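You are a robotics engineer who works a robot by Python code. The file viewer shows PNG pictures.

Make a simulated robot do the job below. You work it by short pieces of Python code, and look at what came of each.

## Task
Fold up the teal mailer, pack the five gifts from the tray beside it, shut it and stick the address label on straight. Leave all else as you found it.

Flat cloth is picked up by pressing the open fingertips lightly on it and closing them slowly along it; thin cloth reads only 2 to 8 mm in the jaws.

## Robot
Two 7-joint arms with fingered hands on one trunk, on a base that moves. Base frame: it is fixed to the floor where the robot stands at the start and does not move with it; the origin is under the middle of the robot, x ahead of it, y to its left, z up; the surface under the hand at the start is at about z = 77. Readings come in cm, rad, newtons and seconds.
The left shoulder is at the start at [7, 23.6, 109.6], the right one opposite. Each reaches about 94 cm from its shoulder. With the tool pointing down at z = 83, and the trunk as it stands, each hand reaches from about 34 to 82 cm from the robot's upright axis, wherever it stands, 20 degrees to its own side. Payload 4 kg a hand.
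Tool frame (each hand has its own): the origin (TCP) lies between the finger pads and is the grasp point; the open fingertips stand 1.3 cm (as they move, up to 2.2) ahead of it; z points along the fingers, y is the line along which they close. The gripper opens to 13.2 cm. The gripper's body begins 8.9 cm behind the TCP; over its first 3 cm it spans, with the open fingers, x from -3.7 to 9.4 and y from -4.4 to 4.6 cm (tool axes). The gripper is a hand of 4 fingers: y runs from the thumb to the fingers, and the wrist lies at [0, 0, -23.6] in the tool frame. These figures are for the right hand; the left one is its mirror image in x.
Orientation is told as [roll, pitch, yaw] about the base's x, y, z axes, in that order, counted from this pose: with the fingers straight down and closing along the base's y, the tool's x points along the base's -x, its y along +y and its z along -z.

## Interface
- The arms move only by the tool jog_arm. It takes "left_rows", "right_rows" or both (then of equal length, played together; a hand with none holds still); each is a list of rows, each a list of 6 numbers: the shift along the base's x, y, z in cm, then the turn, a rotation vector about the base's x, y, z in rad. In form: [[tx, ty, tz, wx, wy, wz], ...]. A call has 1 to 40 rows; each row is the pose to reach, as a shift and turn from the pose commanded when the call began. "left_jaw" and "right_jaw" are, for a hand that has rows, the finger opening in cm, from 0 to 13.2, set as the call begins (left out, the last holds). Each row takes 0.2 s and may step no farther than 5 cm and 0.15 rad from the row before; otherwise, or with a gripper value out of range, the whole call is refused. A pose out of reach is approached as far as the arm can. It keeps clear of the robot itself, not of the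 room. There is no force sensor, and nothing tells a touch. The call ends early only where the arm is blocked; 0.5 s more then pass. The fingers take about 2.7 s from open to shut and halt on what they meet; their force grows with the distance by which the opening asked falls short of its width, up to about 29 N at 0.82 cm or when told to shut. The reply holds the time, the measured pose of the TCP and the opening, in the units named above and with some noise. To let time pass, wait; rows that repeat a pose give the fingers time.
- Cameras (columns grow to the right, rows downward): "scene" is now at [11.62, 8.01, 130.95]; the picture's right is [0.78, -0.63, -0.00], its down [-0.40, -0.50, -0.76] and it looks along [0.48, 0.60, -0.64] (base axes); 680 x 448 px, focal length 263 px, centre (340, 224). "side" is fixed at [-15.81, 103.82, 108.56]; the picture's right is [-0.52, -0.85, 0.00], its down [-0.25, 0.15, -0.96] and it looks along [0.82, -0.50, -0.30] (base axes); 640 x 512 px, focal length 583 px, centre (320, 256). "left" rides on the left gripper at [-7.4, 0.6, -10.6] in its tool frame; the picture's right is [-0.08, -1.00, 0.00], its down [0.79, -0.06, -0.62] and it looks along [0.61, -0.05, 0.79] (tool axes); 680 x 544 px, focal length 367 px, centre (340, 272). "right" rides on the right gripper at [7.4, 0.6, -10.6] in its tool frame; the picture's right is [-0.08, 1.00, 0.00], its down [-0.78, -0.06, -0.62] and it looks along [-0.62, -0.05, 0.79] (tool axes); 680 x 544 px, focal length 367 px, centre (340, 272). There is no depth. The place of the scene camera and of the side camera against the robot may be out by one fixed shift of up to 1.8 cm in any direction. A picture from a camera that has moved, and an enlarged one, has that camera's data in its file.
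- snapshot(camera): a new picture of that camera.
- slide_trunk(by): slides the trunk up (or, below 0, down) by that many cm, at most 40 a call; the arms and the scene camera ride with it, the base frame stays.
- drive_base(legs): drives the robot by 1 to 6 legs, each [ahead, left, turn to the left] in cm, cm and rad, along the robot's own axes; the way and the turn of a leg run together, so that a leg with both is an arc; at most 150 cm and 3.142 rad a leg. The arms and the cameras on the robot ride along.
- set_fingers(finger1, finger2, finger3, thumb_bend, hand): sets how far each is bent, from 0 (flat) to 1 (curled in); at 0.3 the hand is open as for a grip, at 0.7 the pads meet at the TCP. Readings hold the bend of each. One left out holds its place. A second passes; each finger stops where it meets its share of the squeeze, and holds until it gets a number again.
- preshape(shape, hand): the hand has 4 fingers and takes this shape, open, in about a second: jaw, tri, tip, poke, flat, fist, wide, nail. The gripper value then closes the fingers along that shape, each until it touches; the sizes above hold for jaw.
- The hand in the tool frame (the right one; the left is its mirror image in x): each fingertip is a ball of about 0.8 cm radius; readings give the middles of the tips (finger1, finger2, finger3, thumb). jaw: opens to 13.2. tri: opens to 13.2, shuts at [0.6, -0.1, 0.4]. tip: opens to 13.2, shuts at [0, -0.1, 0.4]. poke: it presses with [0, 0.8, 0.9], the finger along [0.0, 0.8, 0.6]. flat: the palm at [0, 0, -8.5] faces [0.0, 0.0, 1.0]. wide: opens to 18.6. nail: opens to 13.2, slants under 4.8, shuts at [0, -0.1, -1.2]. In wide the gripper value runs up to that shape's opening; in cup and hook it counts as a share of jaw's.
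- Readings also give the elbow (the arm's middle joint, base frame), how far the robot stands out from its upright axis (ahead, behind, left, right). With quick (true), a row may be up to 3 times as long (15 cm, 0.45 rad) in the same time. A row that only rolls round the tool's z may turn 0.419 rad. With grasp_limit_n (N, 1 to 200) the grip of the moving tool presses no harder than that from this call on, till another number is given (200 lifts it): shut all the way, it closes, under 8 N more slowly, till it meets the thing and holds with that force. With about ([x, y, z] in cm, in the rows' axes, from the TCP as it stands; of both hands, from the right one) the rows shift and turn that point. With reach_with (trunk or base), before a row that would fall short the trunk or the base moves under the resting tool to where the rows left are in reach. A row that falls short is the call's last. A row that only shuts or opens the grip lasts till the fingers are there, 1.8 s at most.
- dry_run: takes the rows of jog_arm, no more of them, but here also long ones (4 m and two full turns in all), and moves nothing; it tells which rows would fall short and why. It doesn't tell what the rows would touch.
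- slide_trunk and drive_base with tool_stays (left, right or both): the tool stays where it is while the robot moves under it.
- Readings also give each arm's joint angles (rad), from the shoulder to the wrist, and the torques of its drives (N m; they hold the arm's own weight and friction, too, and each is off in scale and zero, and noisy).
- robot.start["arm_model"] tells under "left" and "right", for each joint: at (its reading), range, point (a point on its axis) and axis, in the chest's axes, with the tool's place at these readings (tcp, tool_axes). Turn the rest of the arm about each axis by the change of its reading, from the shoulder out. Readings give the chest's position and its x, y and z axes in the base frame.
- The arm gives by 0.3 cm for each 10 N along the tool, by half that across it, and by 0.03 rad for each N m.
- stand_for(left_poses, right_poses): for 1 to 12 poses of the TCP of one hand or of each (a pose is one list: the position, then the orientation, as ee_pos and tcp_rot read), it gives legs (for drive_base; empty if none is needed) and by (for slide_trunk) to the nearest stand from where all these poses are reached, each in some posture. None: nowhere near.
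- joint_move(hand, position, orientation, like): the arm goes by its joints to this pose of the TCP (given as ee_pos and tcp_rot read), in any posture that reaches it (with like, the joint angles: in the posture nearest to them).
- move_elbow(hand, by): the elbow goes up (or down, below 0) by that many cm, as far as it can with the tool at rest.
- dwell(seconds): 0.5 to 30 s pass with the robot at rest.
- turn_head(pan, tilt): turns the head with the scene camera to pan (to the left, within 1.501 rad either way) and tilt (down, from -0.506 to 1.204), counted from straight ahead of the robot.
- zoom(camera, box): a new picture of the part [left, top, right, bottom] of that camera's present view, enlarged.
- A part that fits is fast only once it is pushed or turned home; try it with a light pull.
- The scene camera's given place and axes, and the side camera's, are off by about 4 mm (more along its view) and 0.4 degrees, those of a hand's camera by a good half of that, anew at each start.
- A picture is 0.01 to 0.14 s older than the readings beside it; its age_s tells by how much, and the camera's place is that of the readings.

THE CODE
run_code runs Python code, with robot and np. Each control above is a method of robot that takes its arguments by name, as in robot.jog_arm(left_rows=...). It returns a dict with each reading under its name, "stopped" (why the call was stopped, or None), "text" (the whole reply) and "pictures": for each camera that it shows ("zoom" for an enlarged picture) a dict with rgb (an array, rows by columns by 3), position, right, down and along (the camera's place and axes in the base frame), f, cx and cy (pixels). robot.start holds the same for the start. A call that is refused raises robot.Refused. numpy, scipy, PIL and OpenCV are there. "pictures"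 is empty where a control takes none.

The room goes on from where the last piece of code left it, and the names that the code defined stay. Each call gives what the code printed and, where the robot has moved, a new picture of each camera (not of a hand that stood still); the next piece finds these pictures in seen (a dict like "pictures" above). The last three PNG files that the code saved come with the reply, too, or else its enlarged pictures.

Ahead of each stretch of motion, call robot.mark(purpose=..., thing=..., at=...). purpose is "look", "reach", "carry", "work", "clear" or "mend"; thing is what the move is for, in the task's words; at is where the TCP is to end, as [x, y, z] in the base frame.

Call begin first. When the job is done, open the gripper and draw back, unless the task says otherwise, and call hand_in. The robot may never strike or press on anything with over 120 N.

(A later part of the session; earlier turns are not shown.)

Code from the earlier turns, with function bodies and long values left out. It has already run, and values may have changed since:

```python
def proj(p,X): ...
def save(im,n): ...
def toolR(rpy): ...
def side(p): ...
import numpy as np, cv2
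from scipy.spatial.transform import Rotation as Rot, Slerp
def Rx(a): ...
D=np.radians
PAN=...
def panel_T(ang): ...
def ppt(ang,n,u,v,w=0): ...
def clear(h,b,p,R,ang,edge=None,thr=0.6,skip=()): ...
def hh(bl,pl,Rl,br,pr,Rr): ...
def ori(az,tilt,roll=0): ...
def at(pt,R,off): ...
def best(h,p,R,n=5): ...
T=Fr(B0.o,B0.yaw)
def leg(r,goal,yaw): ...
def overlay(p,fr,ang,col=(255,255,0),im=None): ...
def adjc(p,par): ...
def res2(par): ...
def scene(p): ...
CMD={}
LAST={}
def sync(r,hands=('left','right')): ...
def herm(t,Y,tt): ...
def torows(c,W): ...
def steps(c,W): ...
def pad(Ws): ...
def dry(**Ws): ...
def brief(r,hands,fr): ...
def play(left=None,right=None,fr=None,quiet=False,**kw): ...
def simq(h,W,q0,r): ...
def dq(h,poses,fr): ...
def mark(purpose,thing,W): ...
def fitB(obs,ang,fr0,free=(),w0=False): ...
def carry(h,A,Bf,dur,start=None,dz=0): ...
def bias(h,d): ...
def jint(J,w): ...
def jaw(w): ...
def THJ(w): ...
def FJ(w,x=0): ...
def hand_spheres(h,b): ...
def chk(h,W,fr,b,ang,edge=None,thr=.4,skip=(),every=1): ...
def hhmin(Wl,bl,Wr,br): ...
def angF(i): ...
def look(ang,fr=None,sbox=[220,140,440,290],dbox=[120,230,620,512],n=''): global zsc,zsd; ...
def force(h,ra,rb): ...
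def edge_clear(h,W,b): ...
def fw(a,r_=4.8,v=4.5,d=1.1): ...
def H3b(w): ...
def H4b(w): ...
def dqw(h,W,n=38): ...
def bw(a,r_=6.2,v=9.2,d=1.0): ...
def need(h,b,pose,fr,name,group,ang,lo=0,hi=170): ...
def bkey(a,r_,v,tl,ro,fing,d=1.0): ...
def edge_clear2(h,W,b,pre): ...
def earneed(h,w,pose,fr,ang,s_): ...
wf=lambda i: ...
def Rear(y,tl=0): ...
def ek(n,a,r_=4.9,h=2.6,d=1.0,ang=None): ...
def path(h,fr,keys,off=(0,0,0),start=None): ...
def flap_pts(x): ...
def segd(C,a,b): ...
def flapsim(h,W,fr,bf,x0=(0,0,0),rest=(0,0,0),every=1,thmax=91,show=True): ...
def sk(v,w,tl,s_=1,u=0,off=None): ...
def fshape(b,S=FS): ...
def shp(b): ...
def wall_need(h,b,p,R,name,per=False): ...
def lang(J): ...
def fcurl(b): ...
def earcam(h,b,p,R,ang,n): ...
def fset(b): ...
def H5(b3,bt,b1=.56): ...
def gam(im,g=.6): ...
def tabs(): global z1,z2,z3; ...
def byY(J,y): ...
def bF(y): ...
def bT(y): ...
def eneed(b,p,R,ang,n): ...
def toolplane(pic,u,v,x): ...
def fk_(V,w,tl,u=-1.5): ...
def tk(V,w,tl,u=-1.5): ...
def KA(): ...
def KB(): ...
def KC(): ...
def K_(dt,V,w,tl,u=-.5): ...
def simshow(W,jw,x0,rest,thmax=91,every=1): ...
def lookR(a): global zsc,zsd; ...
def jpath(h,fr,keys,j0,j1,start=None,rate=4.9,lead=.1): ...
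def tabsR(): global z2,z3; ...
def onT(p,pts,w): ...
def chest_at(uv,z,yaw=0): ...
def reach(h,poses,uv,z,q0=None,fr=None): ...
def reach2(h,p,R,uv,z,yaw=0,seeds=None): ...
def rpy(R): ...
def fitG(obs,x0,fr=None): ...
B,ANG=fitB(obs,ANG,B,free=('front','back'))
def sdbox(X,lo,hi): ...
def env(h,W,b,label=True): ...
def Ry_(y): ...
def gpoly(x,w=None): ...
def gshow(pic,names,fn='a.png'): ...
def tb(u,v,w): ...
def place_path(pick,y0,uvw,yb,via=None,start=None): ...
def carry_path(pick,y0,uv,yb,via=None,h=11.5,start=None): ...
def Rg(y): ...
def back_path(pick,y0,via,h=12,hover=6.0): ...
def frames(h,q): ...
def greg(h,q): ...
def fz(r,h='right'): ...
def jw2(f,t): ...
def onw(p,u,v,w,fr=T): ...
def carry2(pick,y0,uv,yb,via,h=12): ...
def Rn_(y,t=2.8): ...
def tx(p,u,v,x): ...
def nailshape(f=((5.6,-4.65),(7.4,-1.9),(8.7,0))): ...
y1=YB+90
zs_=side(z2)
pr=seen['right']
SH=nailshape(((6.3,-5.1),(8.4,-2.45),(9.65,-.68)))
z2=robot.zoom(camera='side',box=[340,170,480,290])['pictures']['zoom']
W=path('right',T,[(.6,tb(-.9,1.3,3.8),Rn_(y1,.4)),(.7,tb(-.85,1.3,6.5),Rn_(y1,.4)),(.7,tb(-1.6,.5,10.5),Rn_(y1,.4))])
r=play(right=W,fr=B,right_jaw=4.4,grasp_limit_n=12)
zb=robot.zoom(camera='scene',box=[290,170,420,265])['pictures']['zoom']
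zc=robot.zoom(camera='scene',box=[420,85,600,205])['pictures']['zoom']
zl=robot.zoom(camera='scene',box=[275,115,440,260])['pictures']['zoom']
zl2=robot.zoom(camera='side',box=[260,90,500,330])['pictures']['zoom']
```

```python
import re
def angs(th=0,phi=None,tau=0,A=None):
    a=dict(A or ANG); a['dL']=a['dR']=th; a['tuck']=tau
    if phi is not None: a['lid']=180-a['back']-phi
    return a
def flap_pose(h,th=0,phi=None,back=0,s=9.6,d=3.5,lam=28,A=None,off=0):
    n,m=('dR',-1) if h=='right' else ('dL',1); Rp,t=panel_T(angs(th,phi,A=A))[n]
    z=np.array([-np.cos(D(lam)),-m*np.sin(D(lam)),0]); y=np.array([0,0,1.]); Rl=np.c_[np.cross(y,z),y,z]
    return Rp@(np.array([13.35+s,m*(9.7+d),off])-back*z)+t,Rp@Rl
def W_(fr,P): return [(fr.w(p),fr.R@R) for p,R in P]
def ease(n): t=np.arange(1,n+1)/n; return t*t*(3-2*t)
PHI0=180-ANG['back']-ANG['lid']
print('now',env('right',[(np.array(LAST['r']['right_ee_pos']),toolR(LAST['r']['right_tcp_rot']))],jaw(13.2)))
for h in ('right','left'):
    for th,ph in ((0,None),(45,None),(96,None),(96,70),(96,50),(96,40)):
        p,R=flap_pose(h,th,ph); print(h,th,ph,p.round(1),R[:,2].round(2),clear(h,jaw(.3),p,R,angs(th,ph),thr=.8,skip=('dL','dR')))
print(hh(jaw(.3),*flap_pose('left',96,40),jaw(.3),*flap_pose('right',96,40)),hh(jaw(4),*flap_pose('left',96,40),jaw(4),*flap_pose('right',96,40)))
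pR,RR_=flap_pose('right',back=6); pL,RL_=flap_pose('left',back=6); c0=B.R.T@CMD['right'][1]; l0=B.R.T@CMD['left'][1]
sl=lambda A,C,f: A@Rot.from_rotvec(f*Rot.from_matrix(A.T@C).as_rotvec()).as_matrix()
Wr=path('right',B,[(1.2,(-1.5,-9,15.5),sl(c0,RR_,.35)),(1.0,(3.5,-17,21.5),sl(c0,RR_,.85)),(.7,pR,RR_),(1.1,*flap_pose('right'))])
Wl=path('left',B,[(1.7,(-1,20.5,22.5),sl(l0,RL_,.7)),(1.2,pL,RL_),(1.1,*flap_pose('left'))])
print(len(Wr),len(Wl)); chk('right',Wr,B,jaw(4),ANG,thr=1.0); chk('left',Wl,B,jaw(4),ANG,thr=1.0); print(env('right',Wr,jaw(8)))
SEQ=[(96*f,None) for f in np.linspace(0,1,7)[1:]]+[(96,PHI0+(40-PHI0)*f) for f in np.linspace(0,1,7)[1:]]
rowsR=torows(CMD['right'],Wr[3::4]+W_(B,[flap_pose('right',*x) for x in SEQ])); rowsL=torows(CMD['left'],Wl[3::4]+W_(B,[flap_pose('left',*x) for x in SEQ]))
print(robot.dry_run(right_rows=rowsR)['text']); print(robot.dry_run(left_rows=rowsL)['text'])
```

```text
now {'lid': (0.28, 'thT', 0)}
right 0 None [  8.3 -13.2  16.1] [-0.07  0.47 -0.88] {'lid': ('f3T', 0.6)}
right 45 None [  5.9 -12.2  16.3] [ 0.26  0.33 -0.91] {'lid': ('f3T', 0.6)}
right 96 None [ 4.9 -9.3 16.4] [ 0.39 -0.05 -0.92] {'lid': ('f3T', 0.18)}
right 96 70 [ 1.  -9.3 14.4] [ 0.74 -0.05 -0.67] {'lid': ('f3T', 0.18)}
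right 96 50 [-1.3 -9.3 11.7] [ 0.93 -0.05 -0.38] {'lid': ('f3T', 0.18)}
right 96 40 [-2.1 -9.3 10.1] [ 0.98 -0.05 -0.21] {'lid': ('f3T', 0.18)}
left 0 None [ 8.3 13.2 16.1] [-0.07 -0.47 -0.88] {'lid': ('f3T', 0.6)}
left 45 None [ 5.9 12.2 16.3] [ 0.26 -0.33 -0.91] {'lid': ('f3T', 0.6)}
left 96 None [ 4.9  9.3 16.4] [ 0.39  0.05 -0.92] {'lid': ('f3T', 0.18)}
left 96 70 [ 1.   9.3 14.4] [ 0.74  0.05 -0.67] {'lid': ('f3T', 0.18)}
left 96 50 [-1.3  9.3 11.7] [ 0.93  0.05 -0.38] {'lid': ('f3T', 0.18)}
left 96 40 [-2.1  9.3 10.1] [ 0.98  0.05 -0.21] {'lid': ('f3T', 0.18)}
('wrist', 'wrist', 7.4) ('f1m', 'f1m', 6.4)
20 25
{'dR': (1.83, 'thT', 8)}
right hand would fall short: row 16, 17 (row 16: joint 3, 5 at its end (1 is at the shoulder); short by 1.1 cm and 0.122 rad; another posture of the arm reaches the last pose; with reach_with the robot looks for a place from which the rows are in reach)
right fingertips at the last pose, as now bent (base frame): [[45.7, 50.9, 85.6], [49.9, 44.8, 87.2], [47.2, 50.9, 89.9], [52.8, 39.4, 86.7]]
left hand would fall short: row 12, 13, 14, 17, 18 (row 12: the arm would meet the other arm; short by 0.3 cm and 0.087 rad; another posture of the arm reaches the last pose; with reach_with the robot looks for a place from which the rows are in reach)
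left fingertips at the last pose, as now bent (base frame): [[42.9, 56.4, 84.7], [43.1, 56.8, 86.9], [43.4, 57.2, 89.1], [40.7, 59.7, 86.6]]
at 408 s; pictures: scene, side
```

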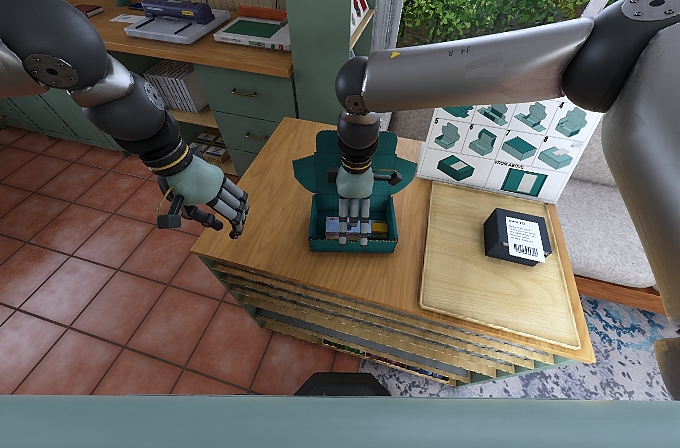

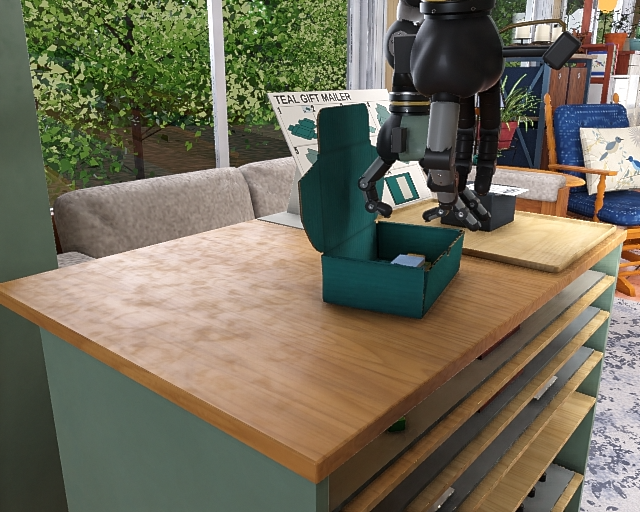

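```python
def test(dz,du,lam,phe=40):
    sh=B.R@np.array([du,0,dz]); out={}
    for h,Wa in (('right',Wr),('left',Wl)):
        n=len(Wa); idx=[int(n*f)-1 for f in (.3,.55,.75)]
        P=[(Wa[i][0]+sh*f,Wa[i][1]) for i,f in zip(idx,(.5,.9,1))]
        S=[(0,None)]+[(96*f,None) for f in (.33,.66,1)]+[(96,x) for x in (80,70,60,52,46,phe)]
        P+=[(p+sh,R) for p,R in W_(B,[flap_pose(h,*x,lam=lam) for x in S])]
        out[h+'_rows']=torows(CMD[h],P)
    t=robot.dry_run(**out)['text'].split('\n'); return [x[:130] for x in t if 'fingertips' not in x]
for lam in (28,15):
    for dz,du in ((0,0),(6,0),(12,0),(18,0),(0,8),(8,8)):
        print(lam,dz,du,test(dz,du,lam))
```

```text
28 0 0 ['left hand would fall short: row 11, 12, 13 (row 11: joint 3, 5 at its end (1 is at the shoulder); short by 0.6 cm and 0.052 rad; a', 'right hand would fall short: row 10, 11, 12, 13 (row 10: the arm would meet the other arm; short by 1.2 cm and 0.14 rad; another p']
28 6 0 ["left hand would fall short: row 11, 12, 13 (row 11: the arm would meet the robot's body; short by 0.3 cm and 0.035 rad; another po", 'right hand would fall short: row 10, 11, 12, 13 (row 10: the arm would meet the other arm; short by 0.8 cm and 0.087 rad; another ']
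28 12 0 ["left hand would fall short: row 12, 13 (row 12: the arm would meet the robot's body; short by 1.0 cm and 0.105 rad; another postur", 'right hand would fall short: row 11, 12, 13 (row 11: the arm would meet the other arm; short by 1.6 cm and 0.175 rad; another post']
28 18 0 ['left hand would fall short: row 11, 12, 13 (row 11: the arm would meet the other arm; short by 1.5 cm and 0.14 rad; another postur', 'right hand would fall short: row 13 (row 13: joint 5 at its end (1 is at the shoulder); short by 1.1 cm and 0.105 rad; another pos']
28 0 8 ['every row is in reach']
28 8 8 ['left hand would fall short: row 11, 12, 13 (row 11: the arm would meet the other arm; short by 0.3 cm and 0.035 rad; another postu', 'right hand would fall short: row 12, 13 (row 12: the arm would meet the other arm; short by 0.6 cm and 0.052 rad; another posture ']
15 0 0 ['left hand would fall short: row 11, 12, 13 (row 11: the arm would meet the other arm; short by 0.5 cm and 0.052 rad; another postu', 'right hand would fall short: row 12, 13 (row 12: the arm would meet the other arm; short by 0.6 cm and 0.052 rad; another posture ']
15 6 0 ["left hand would fall short: row 13 (row 13: the arm would meet the robot's body; short by 0.4 cm and 0.035 rad; another posture of", 'right hand would fall short: row 12, 13 (row 12: the arm would meet the other arm; short by 0.9 cm and 0.087 rad; another posture ']
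15 12 0 ['right hand would fall short: row 13 (row 13: the arm would meet the other arm; short by 1.1 cm and 0.122 rad; another posture of t']
15 18 0 ['right hand would fall short: row 13 (row 13: the arm would meet the other arm; short by 0.4 cm and 0.035 rad; another posture of t']
15 0 8 ['every row is in reach']
15 8 8 ['right hand would fall short: row 4 (row 4: joint 3 at its end (1 is at the shoulder); short by 2.8 cm and 0.122 rad; another postu']
at 408 s; pictures: scene, side
```

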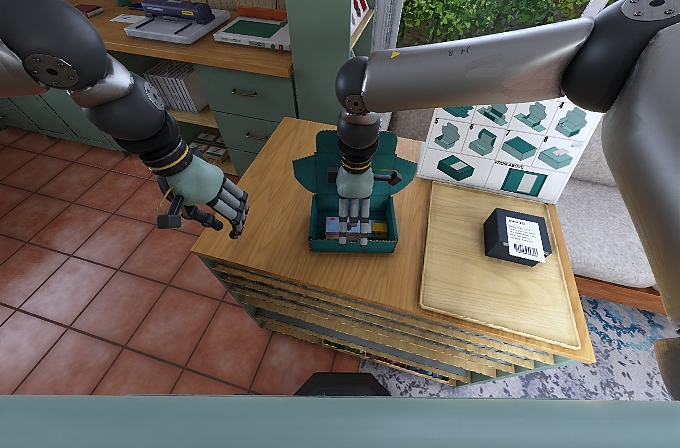

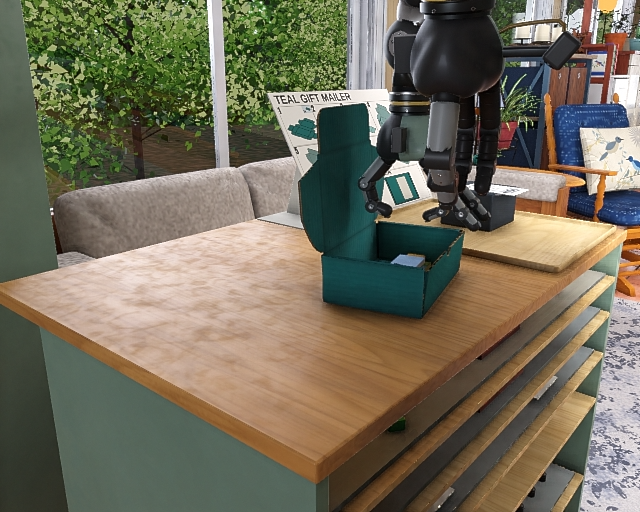

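```python
def flap_pose(h,th=0,phi=None,back=0,s=9.6,d=3.5,lam=26,A=None,off=0,om=0):
    n,m=('dR',-1) if h=='right' else ('dL',1); Rp,t=panel_T(angs(th,phi,A=A))[n]
    z=np.array([-np.cos(D(lam)),-m*np.sin(D(lam)),0]); y=np.array([0,0,1.]); Rl=np.c_[np.cross(y,z),y,z]@Rx(-D(om))
    return Rp@(np.array([13.35+s,m*(9.7+d),off])-back*Rl[:,2])+t,Rp@Rl
print(flap_pose('right',96,40,om=8)[1][:,2])
def test(dz,du,om,lam=26):
    sh=B.R@np.array([du,0,dz]); out={}
    for h,Wa in (('right',Wr),('left',Wl)):
        n=len(Wa); idx=[int(n*f)-1 for f in (.3,.55,.75)]
        P=[(Wa[i][0]+sh*f,Wa[i][1]) for i,f in zip(idx,(.5,.9,1))]
        S=[(0,None)]+[(96*f,None) for f in (.33,.66,1)]+[(96,x) for x in (80,70,60,50,45,40,35,30)]
        P+=[(p+sh,R) for p,R in W_(B,[flap_pose(h,*x,lam=lam,om=om*x[0]/96) for x in S])]
        out[h+'_rows']=torows(CMD[h],P)
    t=robot.dry_run(**out)['text'].split('\n'); return [re.sub(r'hand would fall short| \(1 is at the shoulder\)','',x)[:100] for x in t if 'fingertips' not in x]
for om in (0,8):
    for dz,du in ((0,0),(0,6),(0,9),(0,12),(-4,9),(4,9),(4,12)):
        print(om,dz,du,test(dz,du,om))
```

```text
[ 0.97  0.09 -0.23]
0 0 0 ["left : row 11, 12, 13, 14, 15 (row 11: the arm would meet the robot's body; short by 0.6 cm and 0.05", 'right : row 10, 11, 12, 13, 14, 15 (row 10: the arm would meet the other arm; short by 0.8 cm and 0.']
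0 0 6 ['left : row 11, 12, 13, 14, 15 (row 11: the arm would meet the other arm; short by 0.7 cm and 0.07 ra', 'right : row 11, 12, 13, 14, 15 (row 11: the arm would meet the other arm; short by 0.4 cm and 0.052 ']
0 0 9 ['every row is in reach']
0 0 12 ['left : row 3, 4 (row 3: joint 3 at its end; short by 1.4 cm and 0.052 rad; another posture of the ar', 'right : row 3, 4 (row 3: joint 3 at its end; short by 2.5 cm and 0.017 rad; another posture of the a']
0 -4 9 ['every row is in reach']
0 4 9 ['left : row 13, 14, 15 (row 13: joint 3, 5 at its end; short by 0.5 cm and 0.052 rad; another posture']
0 4 12 ['left : row 3, 4 (row 3: joint 3 at its end; short by 2.1 cm and 0.07 rad; another posture of the arm', 'right : row 3, 4 (row 3: joint 3 at its end; short by 3.3 cm and 0.035 rad; another posture of the a']
8 0 0 ['left : row 11, 12, 13, 14, 15 (row 11: joint 3, 5 at its end; short by 0.6 cm and 0.052 rad; another']
8 0 6 ['every row is in reach']
8 0 9 ['every row is in reach']
8 0 12 ['left : row 3, 4 (row 3: joint 3 at its end; short by 1.4 cm and 0.052 rad; another posture of the ar', 'right : row 3, 4 (row 3: joint 3 at its end; short by 2.5 cm and 0.017 rad; another posture of the a']
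8 -4 9 ['left : row 12 (row 12: joint 3 at its end; short by 0.4 cm and 0.035 rad; another posture of the arm']
8 4 9 ['every row is in reach']
8 4 12 ['left : row 3, 4 (row 3: joint 3 at its end; short by 2.1 cm and 0.07 rad; another posture of the arm', 'right : row 3, 4 (row 3: joint 3 at its end; short by 3.3 cm and 0.035 rad; another posture of the a']
at 408 s; pictures: scene, side
```

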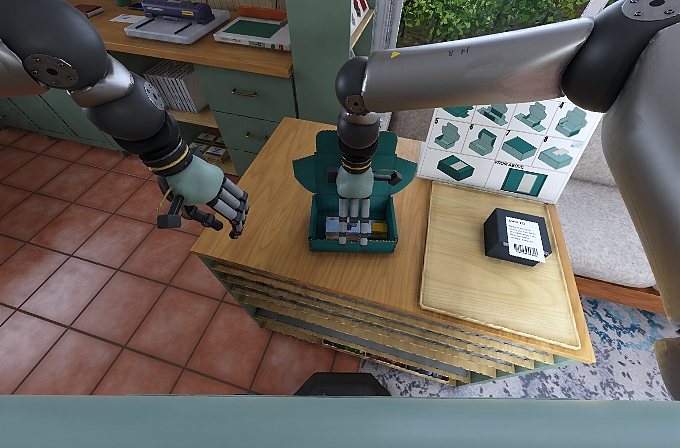

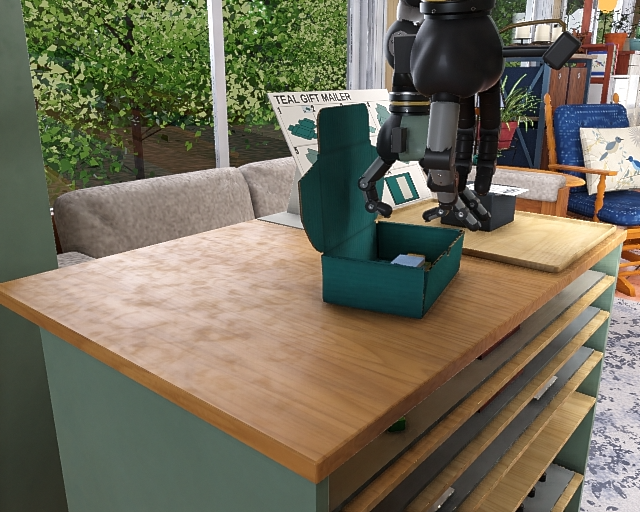

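```python
def dr(P,du=8,dz=0):
    sh=B.R@np.array([du,0,dz]); out={h+'_rows':torows(CMD[h],[(p+sh,R) for p,R in W]) for h,W in P.items()}
    t=robot.dry_run(**out)['text'].split('\n'); return [re.sub(r'hand would fall short| \(1 is at the shoulder\)','',x)[:190] for x in t if 'fingertips' not in x]
FP=lambda h:[flap_pose(h,*x,om=7*x[0]/96) for x in [(0,None),(96,None),(96,70),(96,55),(96,40)]]+[flap_pose(h,96,40,back=7,om=7)]
PR=W_(B,FP('right')+[(np.array([-8,-4,20.]),ori(0,40,135)),(np.array([-4.5,0,18.]),ori(0,8,180)),(np.array([-4.5,0,14.]),ori(0,14,180)),(np.array([-3,0,12.]),ori(0,33,180)),(np.array([-3,0,9.]),ori(0,10,180))])
print('right',dr({'right':PR}))
PL=W_(B,FP('left')+[(np.array([-5,17,14.]),ori(-20,50,90)),(np.array([6,15,14.]),ori(-90,20,0)),(np.array([10.7,8,10.]),ori(-90,15,0)),(np.array([10.7,8,3.]),ori(-90,15,0)),(np.array([10.7,8,3.]),ori(-90,0,0))])
print('left',dr({'left':PL}))
print(ori(0,90,90).round(1),FP('left')[-1][1].round(1))
for tilt in (80,70):
    PR2=W_(B,[(np.array([-3,0,12.]),ori(0,33,180)),(np.array([-10,-15,16.]),ori(0,55,90)),(np.array([-12,-25,16.]),ori(0,55,45))])+W_(T,[(np.array([-16,-59.65,10.]),ori(0,tilt,0)),(np.array([-9.5,-59.65,8.1]),ori(0,tilt,0)),(np.array([-14,-59.65,14]),ori(0,tilt,0))])+W_(B,[(np.array([-4,-1.,14]),ori(0,72,0)),(np.array([-3.5,-1.,10]),ori(0,72,0))])
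    print('label',tilt,dr({'right':PR2}))
print(T.l(np.array([0,0,77.])))
```

```text
right ['right : row 7, 8, 9, 10, 11 (row 7: joint 3 at its end; short by 8.3 cm and 2.059 rad; another posture of the arm reaches the last pose; with reach_with the robot looks for a place from whic']
left ['left : row 7, 8, 9, 10, 11 (row 7: joint 3 at its end; short by 5.6 cm and 0.384 rad; another posture of the arm reaches the last pose; with reach_with the robot looks for a place from which']
[[ 0.  0.  1.]
 [ 0. -1.  0.]
 [ 1.  0. -0.]] [[ 0.2 -0.1  1. ]
 [ 0.1 -1.  -0.1]
 [ 1.   0.1 -0.2]]
label 80 ['right : row 4, 7, 8 (row 4: joint 3, 4, 7 at its end; short by 15.5 cm and 1.03 rad; another posture of the arm reaches the last pose; with reach_with the robot looks for a place from which ']
label 70 ['right : row 4, 5, 6, 7, 8 (row 4: joint 3, 4, 7 at its end; short by 15.5 cm and 0.89 rad; another posture of the arm reaches the last pose; with reach_with the robot looks for a place from ']
[-71.58 -51.36   0.  ]
at 408 s; pictures: scene, side
```

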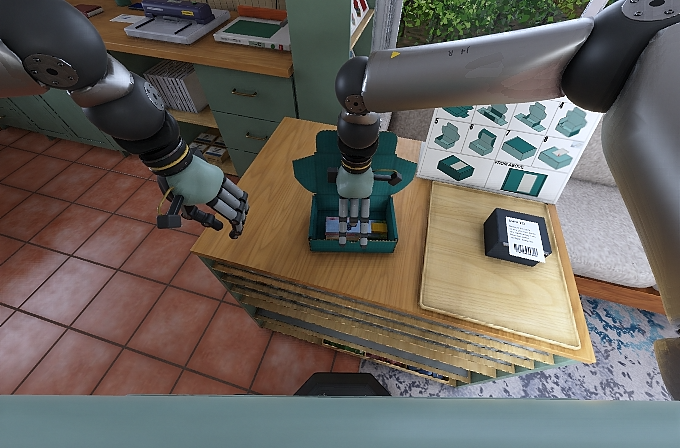

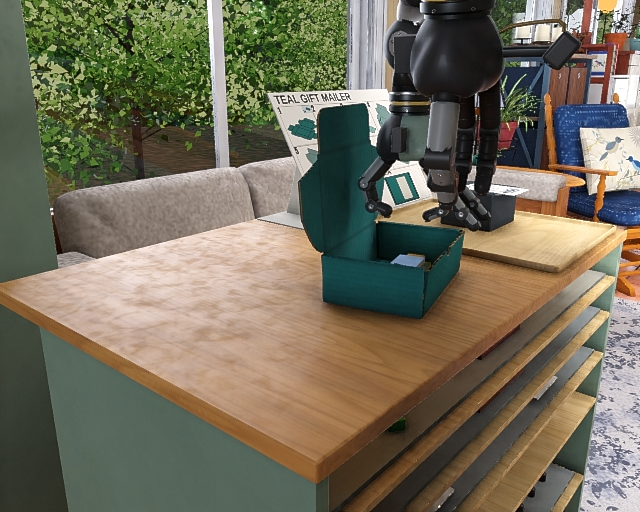

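```python
s=open('/workdir/lib0.py').read(); print(re.search(r'^class Arm.*?(?=^\S)',s,flags=re.M|re.S).group(0))
r=LAST['r']
def dens(h,P,n=4,start=None):
    out=[];a=start or CMD[h]
    for b in P:
        for k in range(1,n+1): out.append((a[0]+(b[0]-a[0])*k/n,sl(a[1],b[1],k/n)))
        a=b
    return out
def showq(h,P,du=8,dz=0):
    sh=B.R@np.array([du,0,dz]); Q=simq(h,dens(h,[(p+sh,R) for p,R in P],8),r[h+'_joint angles'],r)
    for i,(q,e,m) in enumerate(Q[7::8]): print(i+1,q.round(2),np.round(e,2),round(m,2))
PR=W_(B,FP('right')+[(np.array([-8,-4,20.]),ori(0,40,-135)),(np.array([-4.5,0,18.]),ori(0,8,180)),(np.array([-4.5,0,14.]),ori(0,14,180)),(np.array([-3,0,12.]),ori(0,33,180)),(np.array([-3,0,9.]),ori(0,10,180))])
showq('right',PR); print(dr({'right':PR}))
showq('left',PL)
```

```text
class Arm:
    def __init__(s,m):
        s.at=np.array(m['at']);s.ax=np.array(m['axis']);s.ax/=np.linalg.norm(s.ax,axis=1)[:,None]
        s.pt=np.array(m['point']);s.lo,s.hi=np.array(m['range']).T;s.tcp=np.array(m['tcp']);s.Rt=np.array(m['tool_axes']).T
        s.K=[skew(a) for a in s.ax]; s.K2=[k@k for k in s.K]
    def fk(s,q,full=False):
        R=np.eye(3);t=np.zeros(3);P=[];A=[]
        for i in range(7):
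            P.append(R@s.pt[i]+t);A.append(R@s.ax[i])
            d=q[i]-s.at[i];Ri=np.eye(3)+np.sin(d)*s.K[i]+(1-np.cos(d))*s.K2[i]
            t=t+R@(s.pt[i]-Ri@s.pt[i]);R=R@Ri
        p=R@s.tcp+t
        return (p,R@s.Rt,np.array(P),np.array(A)) if full else (p,R@s.Rt)
    def jac(s,q):
        p,R,P,A=s.fk(q,True); return p,R,np.vstack([np.cross(A,p-P).T,A.T])
    def ik(s,p,R,q,it=120,null=0.3):
        q=np.array(q,float);mid=(s.lo+s.hi)/2;hw=(s.hi-s.lo)/2
        for k in range(it):
            pp,RR,J=s.jac(q); e=np.r_[(p-pp)/30,Rot.from_matrix(R@RR.T).as_rotvec()]; J=J.copy();J[:3]/=30
            Ji=J.T@np.linalg.inv(J@J.T+2e-3*np.eye(6))
            g=-((q-mid)/hw)**5*(null if k<it-15 else 0)
            dq=Ji@e+(np.eye(7)-np.linalg.pinv(J)@J)@g
            m=np.abs(dq).max()
            if m>.25:dq*=.25/m
            q=np.clip(q+dq,s.lo,s.hi)
            if m<1e-3 and np.linalg.norm(e)<1e-3: break
        pp,RR=s.fk(q)
        return q,np.linalg.norm(p-pp)+30*np.linalg.norm(Rot.from_matrix(R@RR.T).as_rotvec())
    def margin(s,q): return np.minimum(q-s.lo,s.hi-q)

1 [ 1.76  0.2  -2.31  0.6  -1.01  1.12 -0.88] 0.0 0.26
2 [ 1.75  0.48 -1.76  1.49 -1.2  -0.11  1.1 ] 0.0 0.27
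3 [ 1.54  0.69 -1.69  1.98 -1.03 -0.81  1.17] 0.0 0.43
4 [ 1.27  0.82 -1.78  2.11 -0.08 -1.19  0.33] 0.0 0.41
5 [ 0.55  0.67 -1.42  1.99  1.07 -0.79 -1.01] 0.0 0.4
6 [ 0.01  0.52 -0.93  2.22  0.94 -0.62 -1.43] 0.0 0.29
7 [ 0.87  0.44 -1.18  2.2   0.9  -1.99 -2.  ] 0.0 0.02
8 [ 0.67 -0.27 -0.28  1.67 -0.11 -2.01 -2.67] 12.96 0.0
9 [ 0.54 -0.23 -0.32  1.74 -0.19 -2.01 -2.59] 4.5 0.0
10 [ 0.42 -0.04 -0.46  1.88 -0.46 -1.78 -2.23] 0.0 0.23
11 [ 0.53 -0.27 -0.22  1.58 -0.37 -2.01 -2.5 ] 0.04 0.0
["right : row 7, 8, 9 (row 7: the arm can't take that pose from this posture; short by 5.5 cm and 0.576 rad; another posture of the arm reaches the last pose; with reach_with the robot looks f"]
1 [ 1.77  0.1  -2.31  0.6  -0.98  1.1  -0.78] 0.0 0.25
2 [ 1.78  0.32 -1.8   1.42 -1.21 -0.09  1.17] 0.0 0.25
3 [ 1.64  0.48 -1.79  1.9  -1.12 -0.79  1.36] 0.0 0.34
4 [ 1.38  0.6  -1.78  2.04 -0.61 -1.27  0.86] 0.0 0.47
5 [ 1.7   0.2  -2.45  1.98 -0.53 -1.52  1.47] 0.0 0.12
6 [ 1.41  0.43 -2.07  2.17 -0.99 -1.77  1.5 ] 0.0 0.24
7 [ 1.47  0.99 -1.71  2.23 -0.69 -0.77  0.5 ] 0.0 0.29
8 [ 1.73  0.3  -1.92  0.88 -1.21  0.58  0.67] 0.0 0.25
9 [ 1.67 -0.12 -2.56  0.47 -0.72  1.06  1.07] 0.0 0.01
10 [ 1.51 -0.16 -2.57  0.32 -0.56  1.08  1.17] 5.83 0.0
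11 [ 1.56 -0.28 -2.57  0.32 -0.44  1.21  1.44] 29.14 0.0
at 408 s; pictures: scene, side
```

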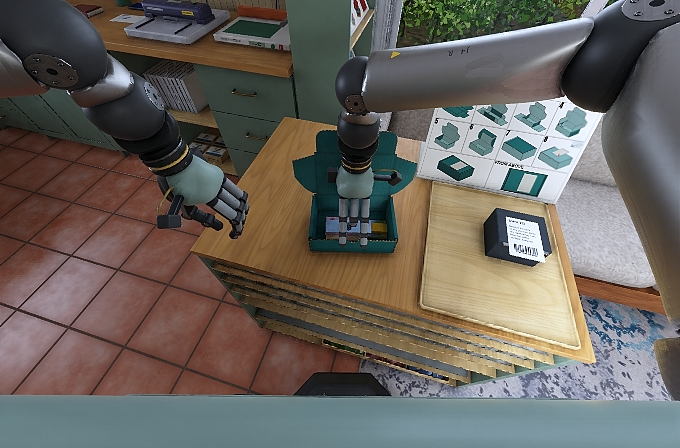

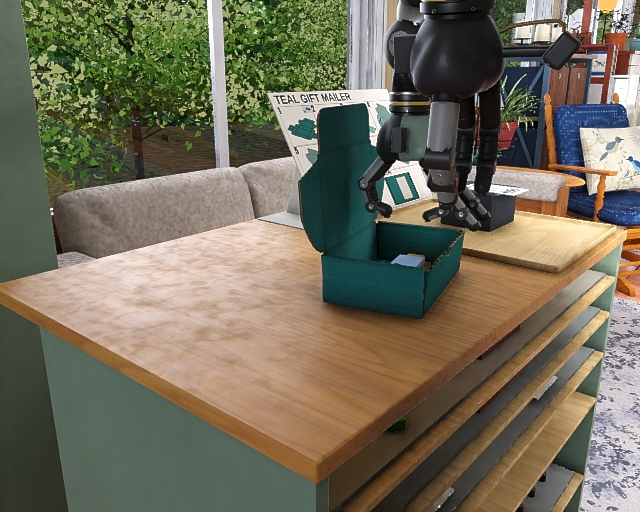

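```python
def seqs(lam,om,phe):
    S=[(0,None)]+[(96*f,None) for f in (.25,.5,.75,1)]+[(96,x) for x in np.linspace(PHI0,phe,6)[1:]]
    out={}
    for h in ('right','left'):
        P=[flap_pose(h,back=6,lam=lam)]+[flap_pose(h,*x,lam=lam,d=3.55,om=om*x[0]/96) for x in S]
        out[h]=dens(h,W_(B,P[:1]),3)+W_(B,P[1:])
    eR=W_(B,[flap_pose('right',96,phe,back=6,lam=lam,om=om),(np.array([-9,-6,20.]),ori(0,35,-125)),(np.array([-4,0,22.]),ori(0,10,-175)),(np.array([-4.5,0,14.]),ori(0,14,180)),(np.array([-3,0,12.]),ori(0,33,180))])
    eL=W_(B,[flap_pose('left',96,phe,back=6,lam=lam,om=om),(np.array([-5,17,17.]),ori(-30,45,60)),(np.array([6,16,13.]),ori(-80,35,10)),(np.array([10.7,8,9.]),ori(-90,35,0)),(np.array([10.7,6,5.]),ori(-90,35,0))])
    R1=dens('right',eR,2,out['right'][-1]); L1=dens('left',eL,2,out['left'][-1])
    return {'right':out['right']+R1+[R1[-1]]*10,'left':out['left']+[out['left'][-1]]*10+L1}
for lam,om,phe in ((15,8,50),(15,14,50)):
    P=seqs(lam,om,phe)
    for du,dz in ((0,0),(0,5),(0,10),(3,0),(3,5),(5,5)):
        print(lam,om,du,dz,[x[:110] for x in dr(P,du,dz)])
```

```text
15 8 0 0 ['every row is in reach']
15 8 0 5 ['left : row 25, 26, 27 (row 25: joint 4, 5 at its end; short by 0.8 cm and 0.0 rad; another posture of the arm ', 'right : row 15, 16 (row 15: joint 4, 5 at its end; short by 1.1 cm and 0.0 rad; another posture of the arm rea']
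15 8 0 10 ['left : row 25, 26, 27 (row 25: joint 4, 5 at its end; short by 2.2 cm and 0.0 rad; another posture of the arm ', 'right : row 15, 16 (row 15: joint 4, 5 at its end; short by 2.6 cm and 0.0 rad; another posture of the arm rea']
15 8 3 0 ['every row is in reach']
15 8 3 5 ['every row is in reach']
15 8 5 5 ['every row is in reach']
15 14 0 0 ['right : row 16 (row 16: joint 4 at its end; short by 3.8 cm and 0.401 rad; another posture of the arm reaches ']
15 14 0 5 ['left : row 25, 26, 27 (row 25: joint 4, 5 at its end; short by 1.5 cm and 0.0 rad; another posture of the arm ', 'right : row 15, 16, 17 (row 15: joint 4 at its end; short by 1.7 cm and 0.0 rad; another posture of the arm re']
15 14 0 10 ['left : row 25, 26, 27 (row 25: joint 4, 5 at its end; short by 3.2 cm and 0.0 rad; another posture of the arm ', 'right : row 15, 16, 17 (row 15: joint 4, 5 at its end; short by 3.2 cm and 0.0 rad; another posture of the arm']
15 14 3 0 ['every row is in reach']
15 14 3 5 ['every row is in reach']
15 14 5 5 ['every row is in reach']
at 408 s; pictures: scene, side
```

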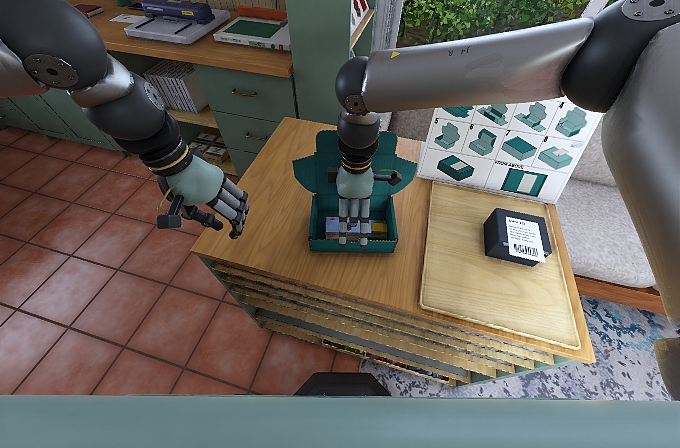

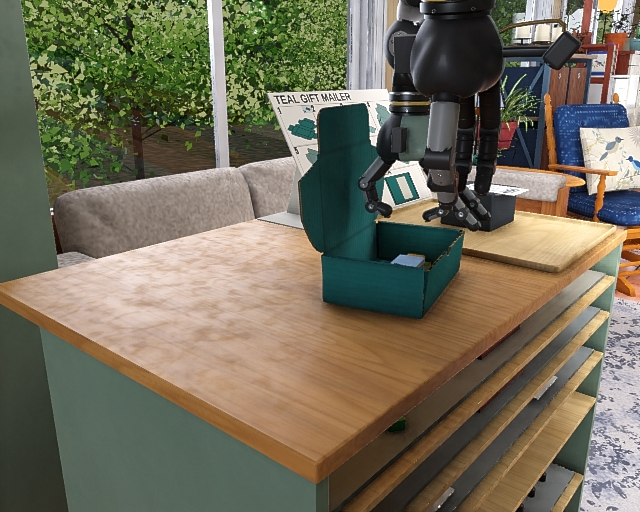

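```python
for lam,om,phe in ((15,10,46),(15,10,42),(15,5,50)):
    P=seqs(lam,om,phe)
    for du,dz in ((0,0),(3,0)):
        print(lam,om,phe,du,dz,[x[:100] for x in dr(P,du,dz)])
def labseq(tilt,az=0):
    return dens('right',W_(B,[(np.array([-3,0,12.]),ori(0,20,180)),(np.array([-6,-15,18.]),ori(0,30,-100)),(np.array([-12,-28,16.]),ori(0,55,-45))])+W_(T,[(np.array([-14,-59.65,9.5]),ori(az,tilt,0)),(np.array([-9.5,-59.65,8.1]),ori(az,tilt,0)),(np.array([-12,-58,14]),ori(az,tilt,0))])+W_(B,[(np.array([-4,-1.,14]),ori(az,72,0)),(np.array([-3.5,-1.,10]),ori(az,72,0))]),3)
for tilt in (80,68):
    for du,dz in ((0,0),(0,10),(4,0),(4,10),(10,0),(10,10)):
        print('label',tilt,du,dz,[x[:130] for x in dr({'right':labseq(tilt)},du,dz)])
```

```text
15 10 46 0 0 ['left : row 26 (row 26: joint 4 at its end; short by 1.6 cm and 0.087 rad; another posture of the arm', 'right : row 16, 17, 18, 19, 20, 21, 22 (row 16: joint 4 at its end; short by 3.0 cm and 0.314 rad; a']
15 10 46 3 0 ["right : row 16 (row 16: the arm can't take that pose from this posture; short by 3.7 cm and 0.384 ra"]
15 10 42 0 0 ['left : row 26, 27, 28 (row 26: joint 4 at its end; short by 1.8 cm and 0.105 rad; another posture of', 'right : row 16, 17, 18, 19, 20, 21, 22 (row 16: joint 4 at its end; short by 2.5 cm and 0.244 rad; a']
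15 10 42 3 0 ['right : row 16, 17, 18, 19, 20, 21, 22, 23, 24, 25, 26, 27, 28, 29, 30 (row 16: joint 5 at its end; ']
15 5 50 0 0 ['every row is in reach']
15 5 50 3 0 ['every row is in reach']
label 80 0 0 ['right : row 7, 8, 9, 10, 11, 12, 13, 14, 15, 16, 17, 18, 19, 20, 21 (row 7: joint 4 at its end; short by 1.3 cm and 0.087 rad; ano']
label 80 0 10 ['right : row 7, 8, 9, 10, 11, 12, 13, 14, 15, 16, 17, 18, 19, 20, 21, 22, 23, 24 (row 7: joint 4, 5 at its end; short by 1.3 cm and']
label 80 4 0 ['right : row 8, 9, 10, 11, 12 (row 8: joint 4 at its end; short by 1.1 cm and 0.087 rad; another posture of the arm reaches the las']
label 80 4 10 ['right : row 8, 9, 10, 11, 12, 13, 14, 15, 16, 17, 18, 19, 20, 21, 22, 23, 24 (row 8: joint 4, 5 at its end; short by 2.5 cm and 0.']
label 80 10 0 ['every row is in reach']
label 80 10 10 ['right : row 10, 11, 12, 13, 14 (row 10: joint 4 at its end; short by 4.4 cm and 0.349 rad; another posture of the arm reaches the ']
label 68 0 0 ['right : row 7, 8, 9, 10, 11, 12, 13, 14, 15, 16, 17, 18, 19, 20, 21, 22, 23, 24 (row 7: joint 4 at its end; short by 1.3 cm and 0.']
label 68 0 10 ['right : row 7, 8, 9, 10, 11, 12, 13, 14, 15, 16, 17, 18, 19, 20, 21, 22, 23, 24 (row 7: joint 4, 5 at its end; short by 1.3 cm and']
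label 68 4 0 ['right : row 8, 9, 10, 11, 12 (row 8: joint 4 at its end; short by 1.1 cm and 0.087 rad; another posture of the arm reaches the las']
label 68 4 10 ['right : row 8, 9, 10, 11, 12, 13, 14, 15, 16, 17, 18, 19, 20, 21, 22, 23, 24 (row 8: joint 4, 5 at its end; short by 2.5 cm and 0.']
label 68 10 0 ['every row is in reach']
label 68 10 10 ['right : row 10, 11, 12, 18, 19, 20, 21, 22, 23, 24 (row 10: joint 4 at its end; short by 4.3 cm and 0.332 rad; another posture of ']
at 408 s; pictures: scene, side
```

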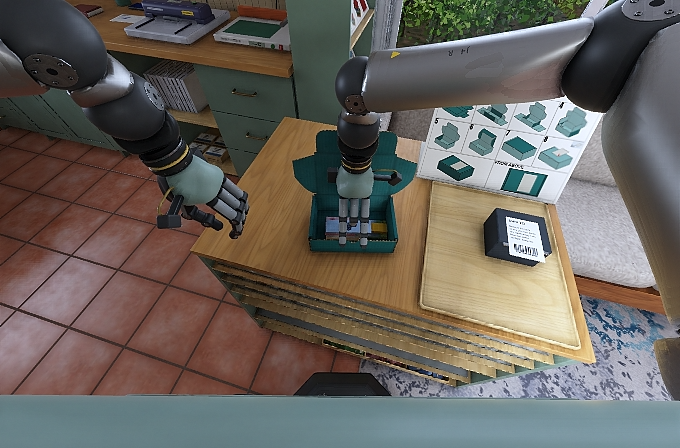

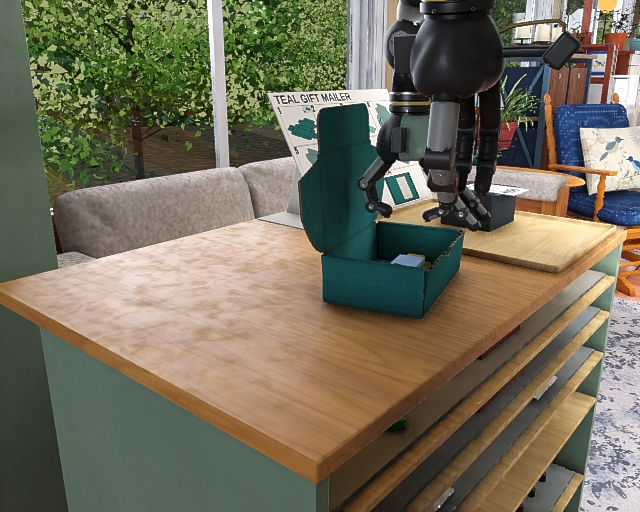

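```python
LAM,DD=15,3.55
pR,RR_=flap_pose('right',back=4.8,lam=LAM,d=DD); pL,RL_=flap_pose('left',back=4.8,lam=LAM,d=DD); c0=B.R.T@CMD['right'][1]; l0=B.R.T@CMD['left'][1]
Wr=path('right',B,[(1.2,(-1.6,-8,15.5),sl(c0,RR_,.4)),(1.0,(3.0,-14.8,21.3),sl(c0,RR_,.9)),(.9,pR,RR_)])
Wl=path('left',B,[(1.7,(-1.5,19,22.5),sl(l0,RL_,.62)),(1.4,pL,RL_)])
NS=nailshape(((6.9,-5.8),(9.1,-3.3),(10.3,-1.2)))
print(len(Wr),len(Wl)); chk('right',Wr,B,NS,ANG,thr=1.2); chk('left',Wl,B,jaw(4),ANG,thr=1.5); print(env('right',Wr,NS),env('right',Wr[-1:],jaw(13.2)),hhmin(Wl,jaw(4),Wr,NS))
Ws,n=pad({'left':Wl,'right':Wr}); print(dr(Ws,0,0))
```

```text
16 17
{} {} ((17.2, 'palm', 'f3m'), 0)
['every row is in reach']
at 408 s; pictures: scene, side
```

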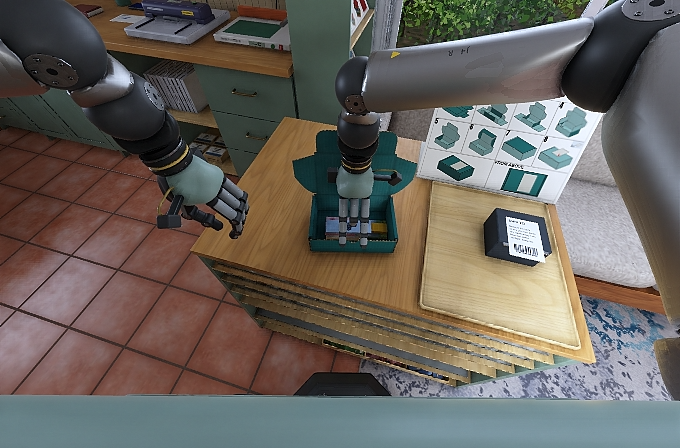

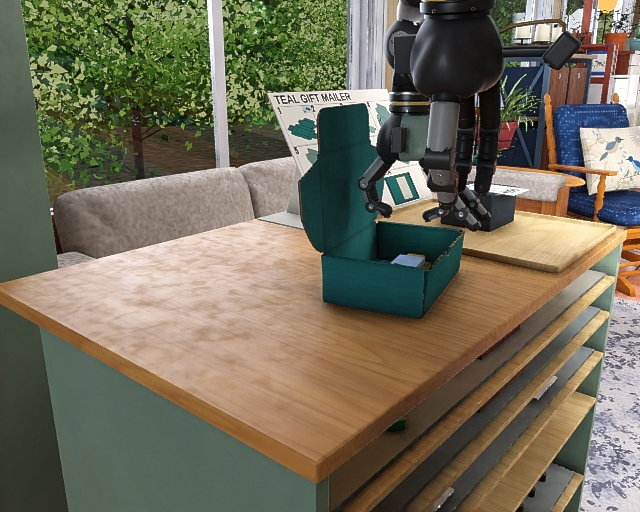

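```python
robot.mark(purpose='reach',thing='dust flaps of the mailer lid',at=[float(v) for v in B.w(flap_pose('right',lam=LAM,d=DD)[0])])
r=play(left=Wl,right=Wr,fr=B,left_jaw=3.5)
r=robot.preshape(shape='jaw',hand='right'); LAST['r']=r; brief(r,['right'],B)
pr=robot.snapshot(camera='right')['pictures']['right']; pl=robot.snapshot(camera='left')['pictures']['left']
save(np.hstack([overlay(pl,B,ANG,im=gam(pl['rgb'])),overlay(pr,B,ANG,im=gam(pr['rgb']))]),'a.png')
```

```text
clock 412.7
left tcp [ 8.76 14.39 20.44] err [ 0.05 -0.1  -0.32] rot err [-0.12  0.07  0.15] w 3.47 [0.6, 0.6, 0.59, 0.59]
   tips [[6.17, 16.44, 19.58], [6.27, 14.25, 20.2], [6.32, 12.03, 20.77], [11.44, 14.34, 19.99]] 
   q [2.037, 0.3, -2.229, 1.236, -1.035, 0.791, -0.548] tq [21.54, -1.03, 8.13, -2.38, 0.27, 0.36, -0.04]
right tcp [  9.12 -14.64  20.4 ] err [ 0.41 -0.15 -0.36] rot err [-0.17 -0.09 -0.04] w 4.23 [0.01, 0.6, 0.05, 0.42]
   tips [[-0.98, -17.19, 21.87], [6.22, -14.83, 21.63], [-0.46, -12.65, 22.6], [12.35, -15.0, 21.29]] 
   q [1.936, 0.445, -2.051, 1.175, -1.258, 0.684, -0.792] tq [21.47, -0.83, 5.74, -5.16, -0.16, 0.51, 0.06]
right tcp [  9.11 -14.64  20.4 ] err [ 0.4  -0.15 -0.36] rot err [-0.17 -0.09 -0.04] w 12.78 [0.3, 0.32, 0.29, 0.32]
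   tips [[1.55, -16.71, 19.9], [2.0, -14.5, 20.38], [1.68, -12.28, 21.1], [16.3, -14.55, 19.51]] 
   q [1.936, 0.445, -2.051, 1.175, -1.258, 0.684, -0.792] tq [21.36, -1.0, 5.83, -5.22, -0.12, 0.54, 0.06]
at 414 s; pictures: scene, right, left, side, a.png
```

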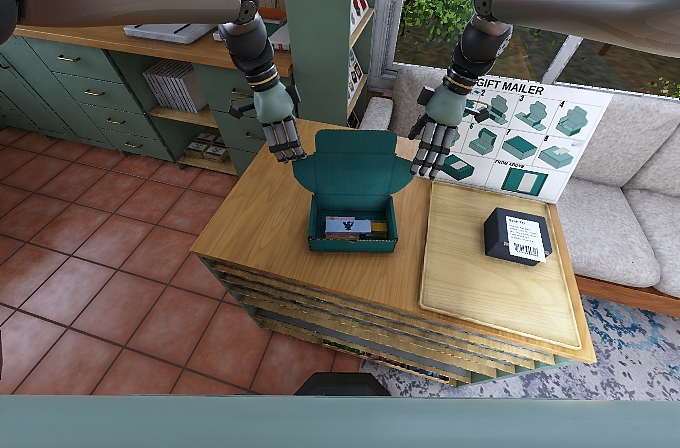

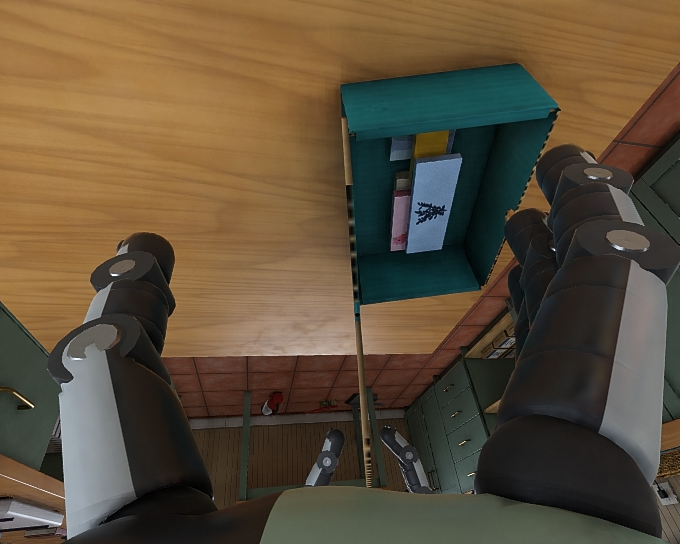

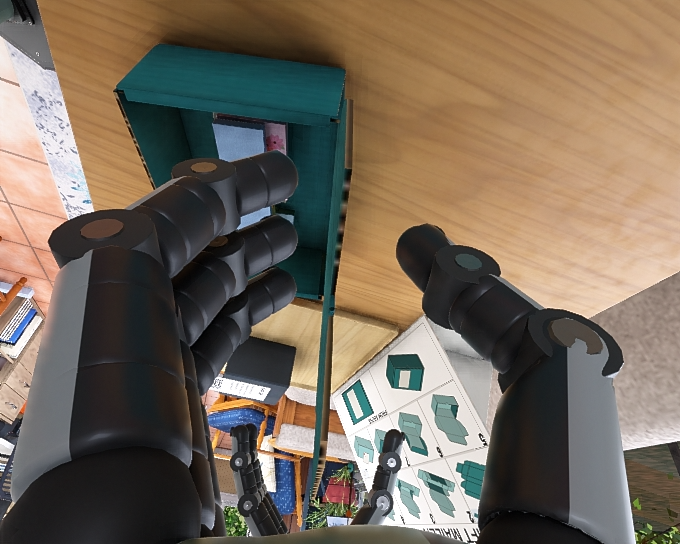

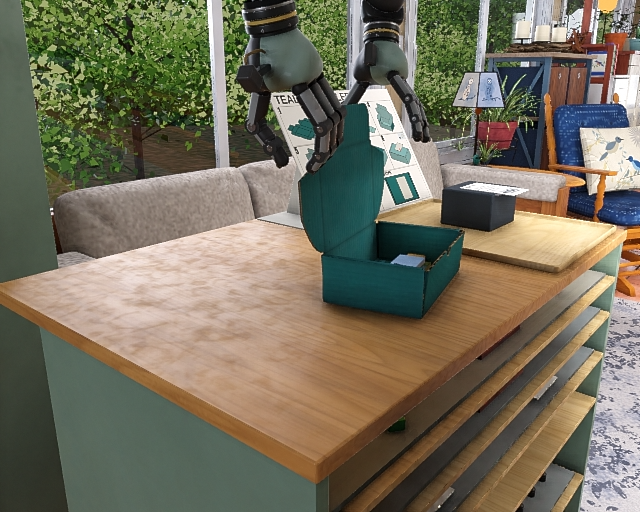

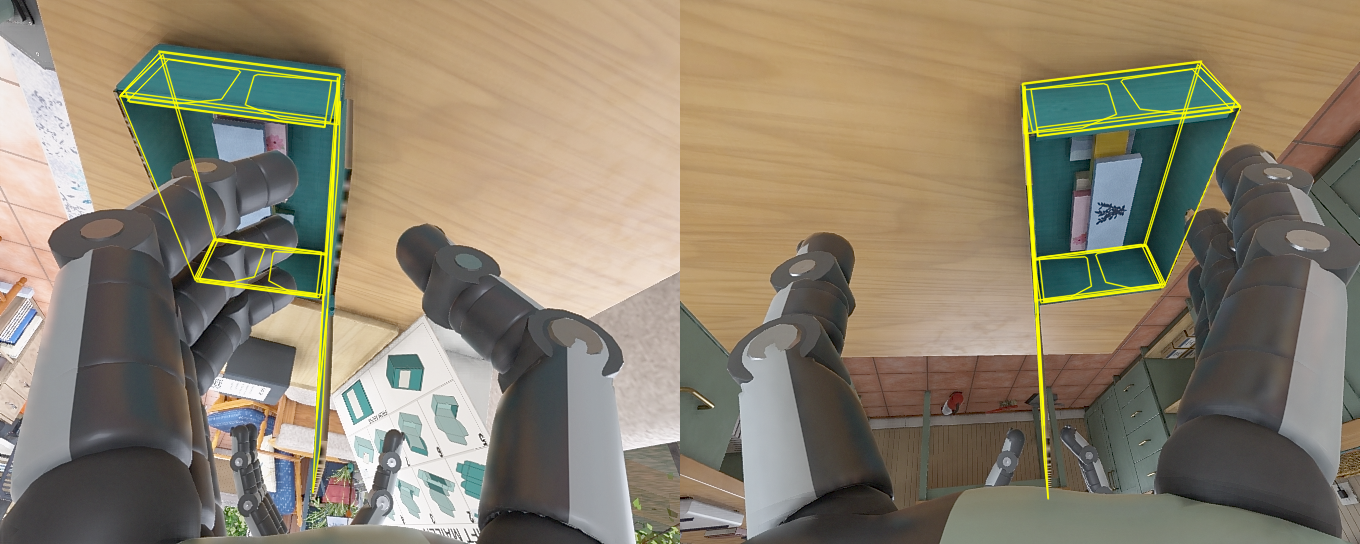

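```python
zr=robot.zoom(camera='right',box=[290,50,590,340])['pictures']['zoom']; zl=robot.zoom(camera='left',box=[100,30,400,330])['pictures']['zoom']
save(gam(zr['rgb']),'a.png'); save(gam(zl['rgb']),'b.png'); print(zr['rgb'].shape,zl['rgb'].shape)
for z,n,m in ((zr,'dR',-1),(zl,'dL',1)):
    print([proj(z,B.w(ppt(ANG,k,U,m*V))[None]).round(0).tolist() for k,U,V in ((n,19.3,15.3),(n,24.15,15.3),(n,26.1,9.7),('lid',26.75,9.7))])
```

```text
(544, 680, 3) (544, 680, 3)
[[[154.0, 121.0]], [[159.0, 248.0]], [[175.0, 474.0]], [[176.0, 496.0]]]
[[[510.0, 130.0]], [[507.0, 251.0]], [[488.0, 476.0]], [[487.0, 497.0]]]
at 414 s; pictures: a.png, b.png
```

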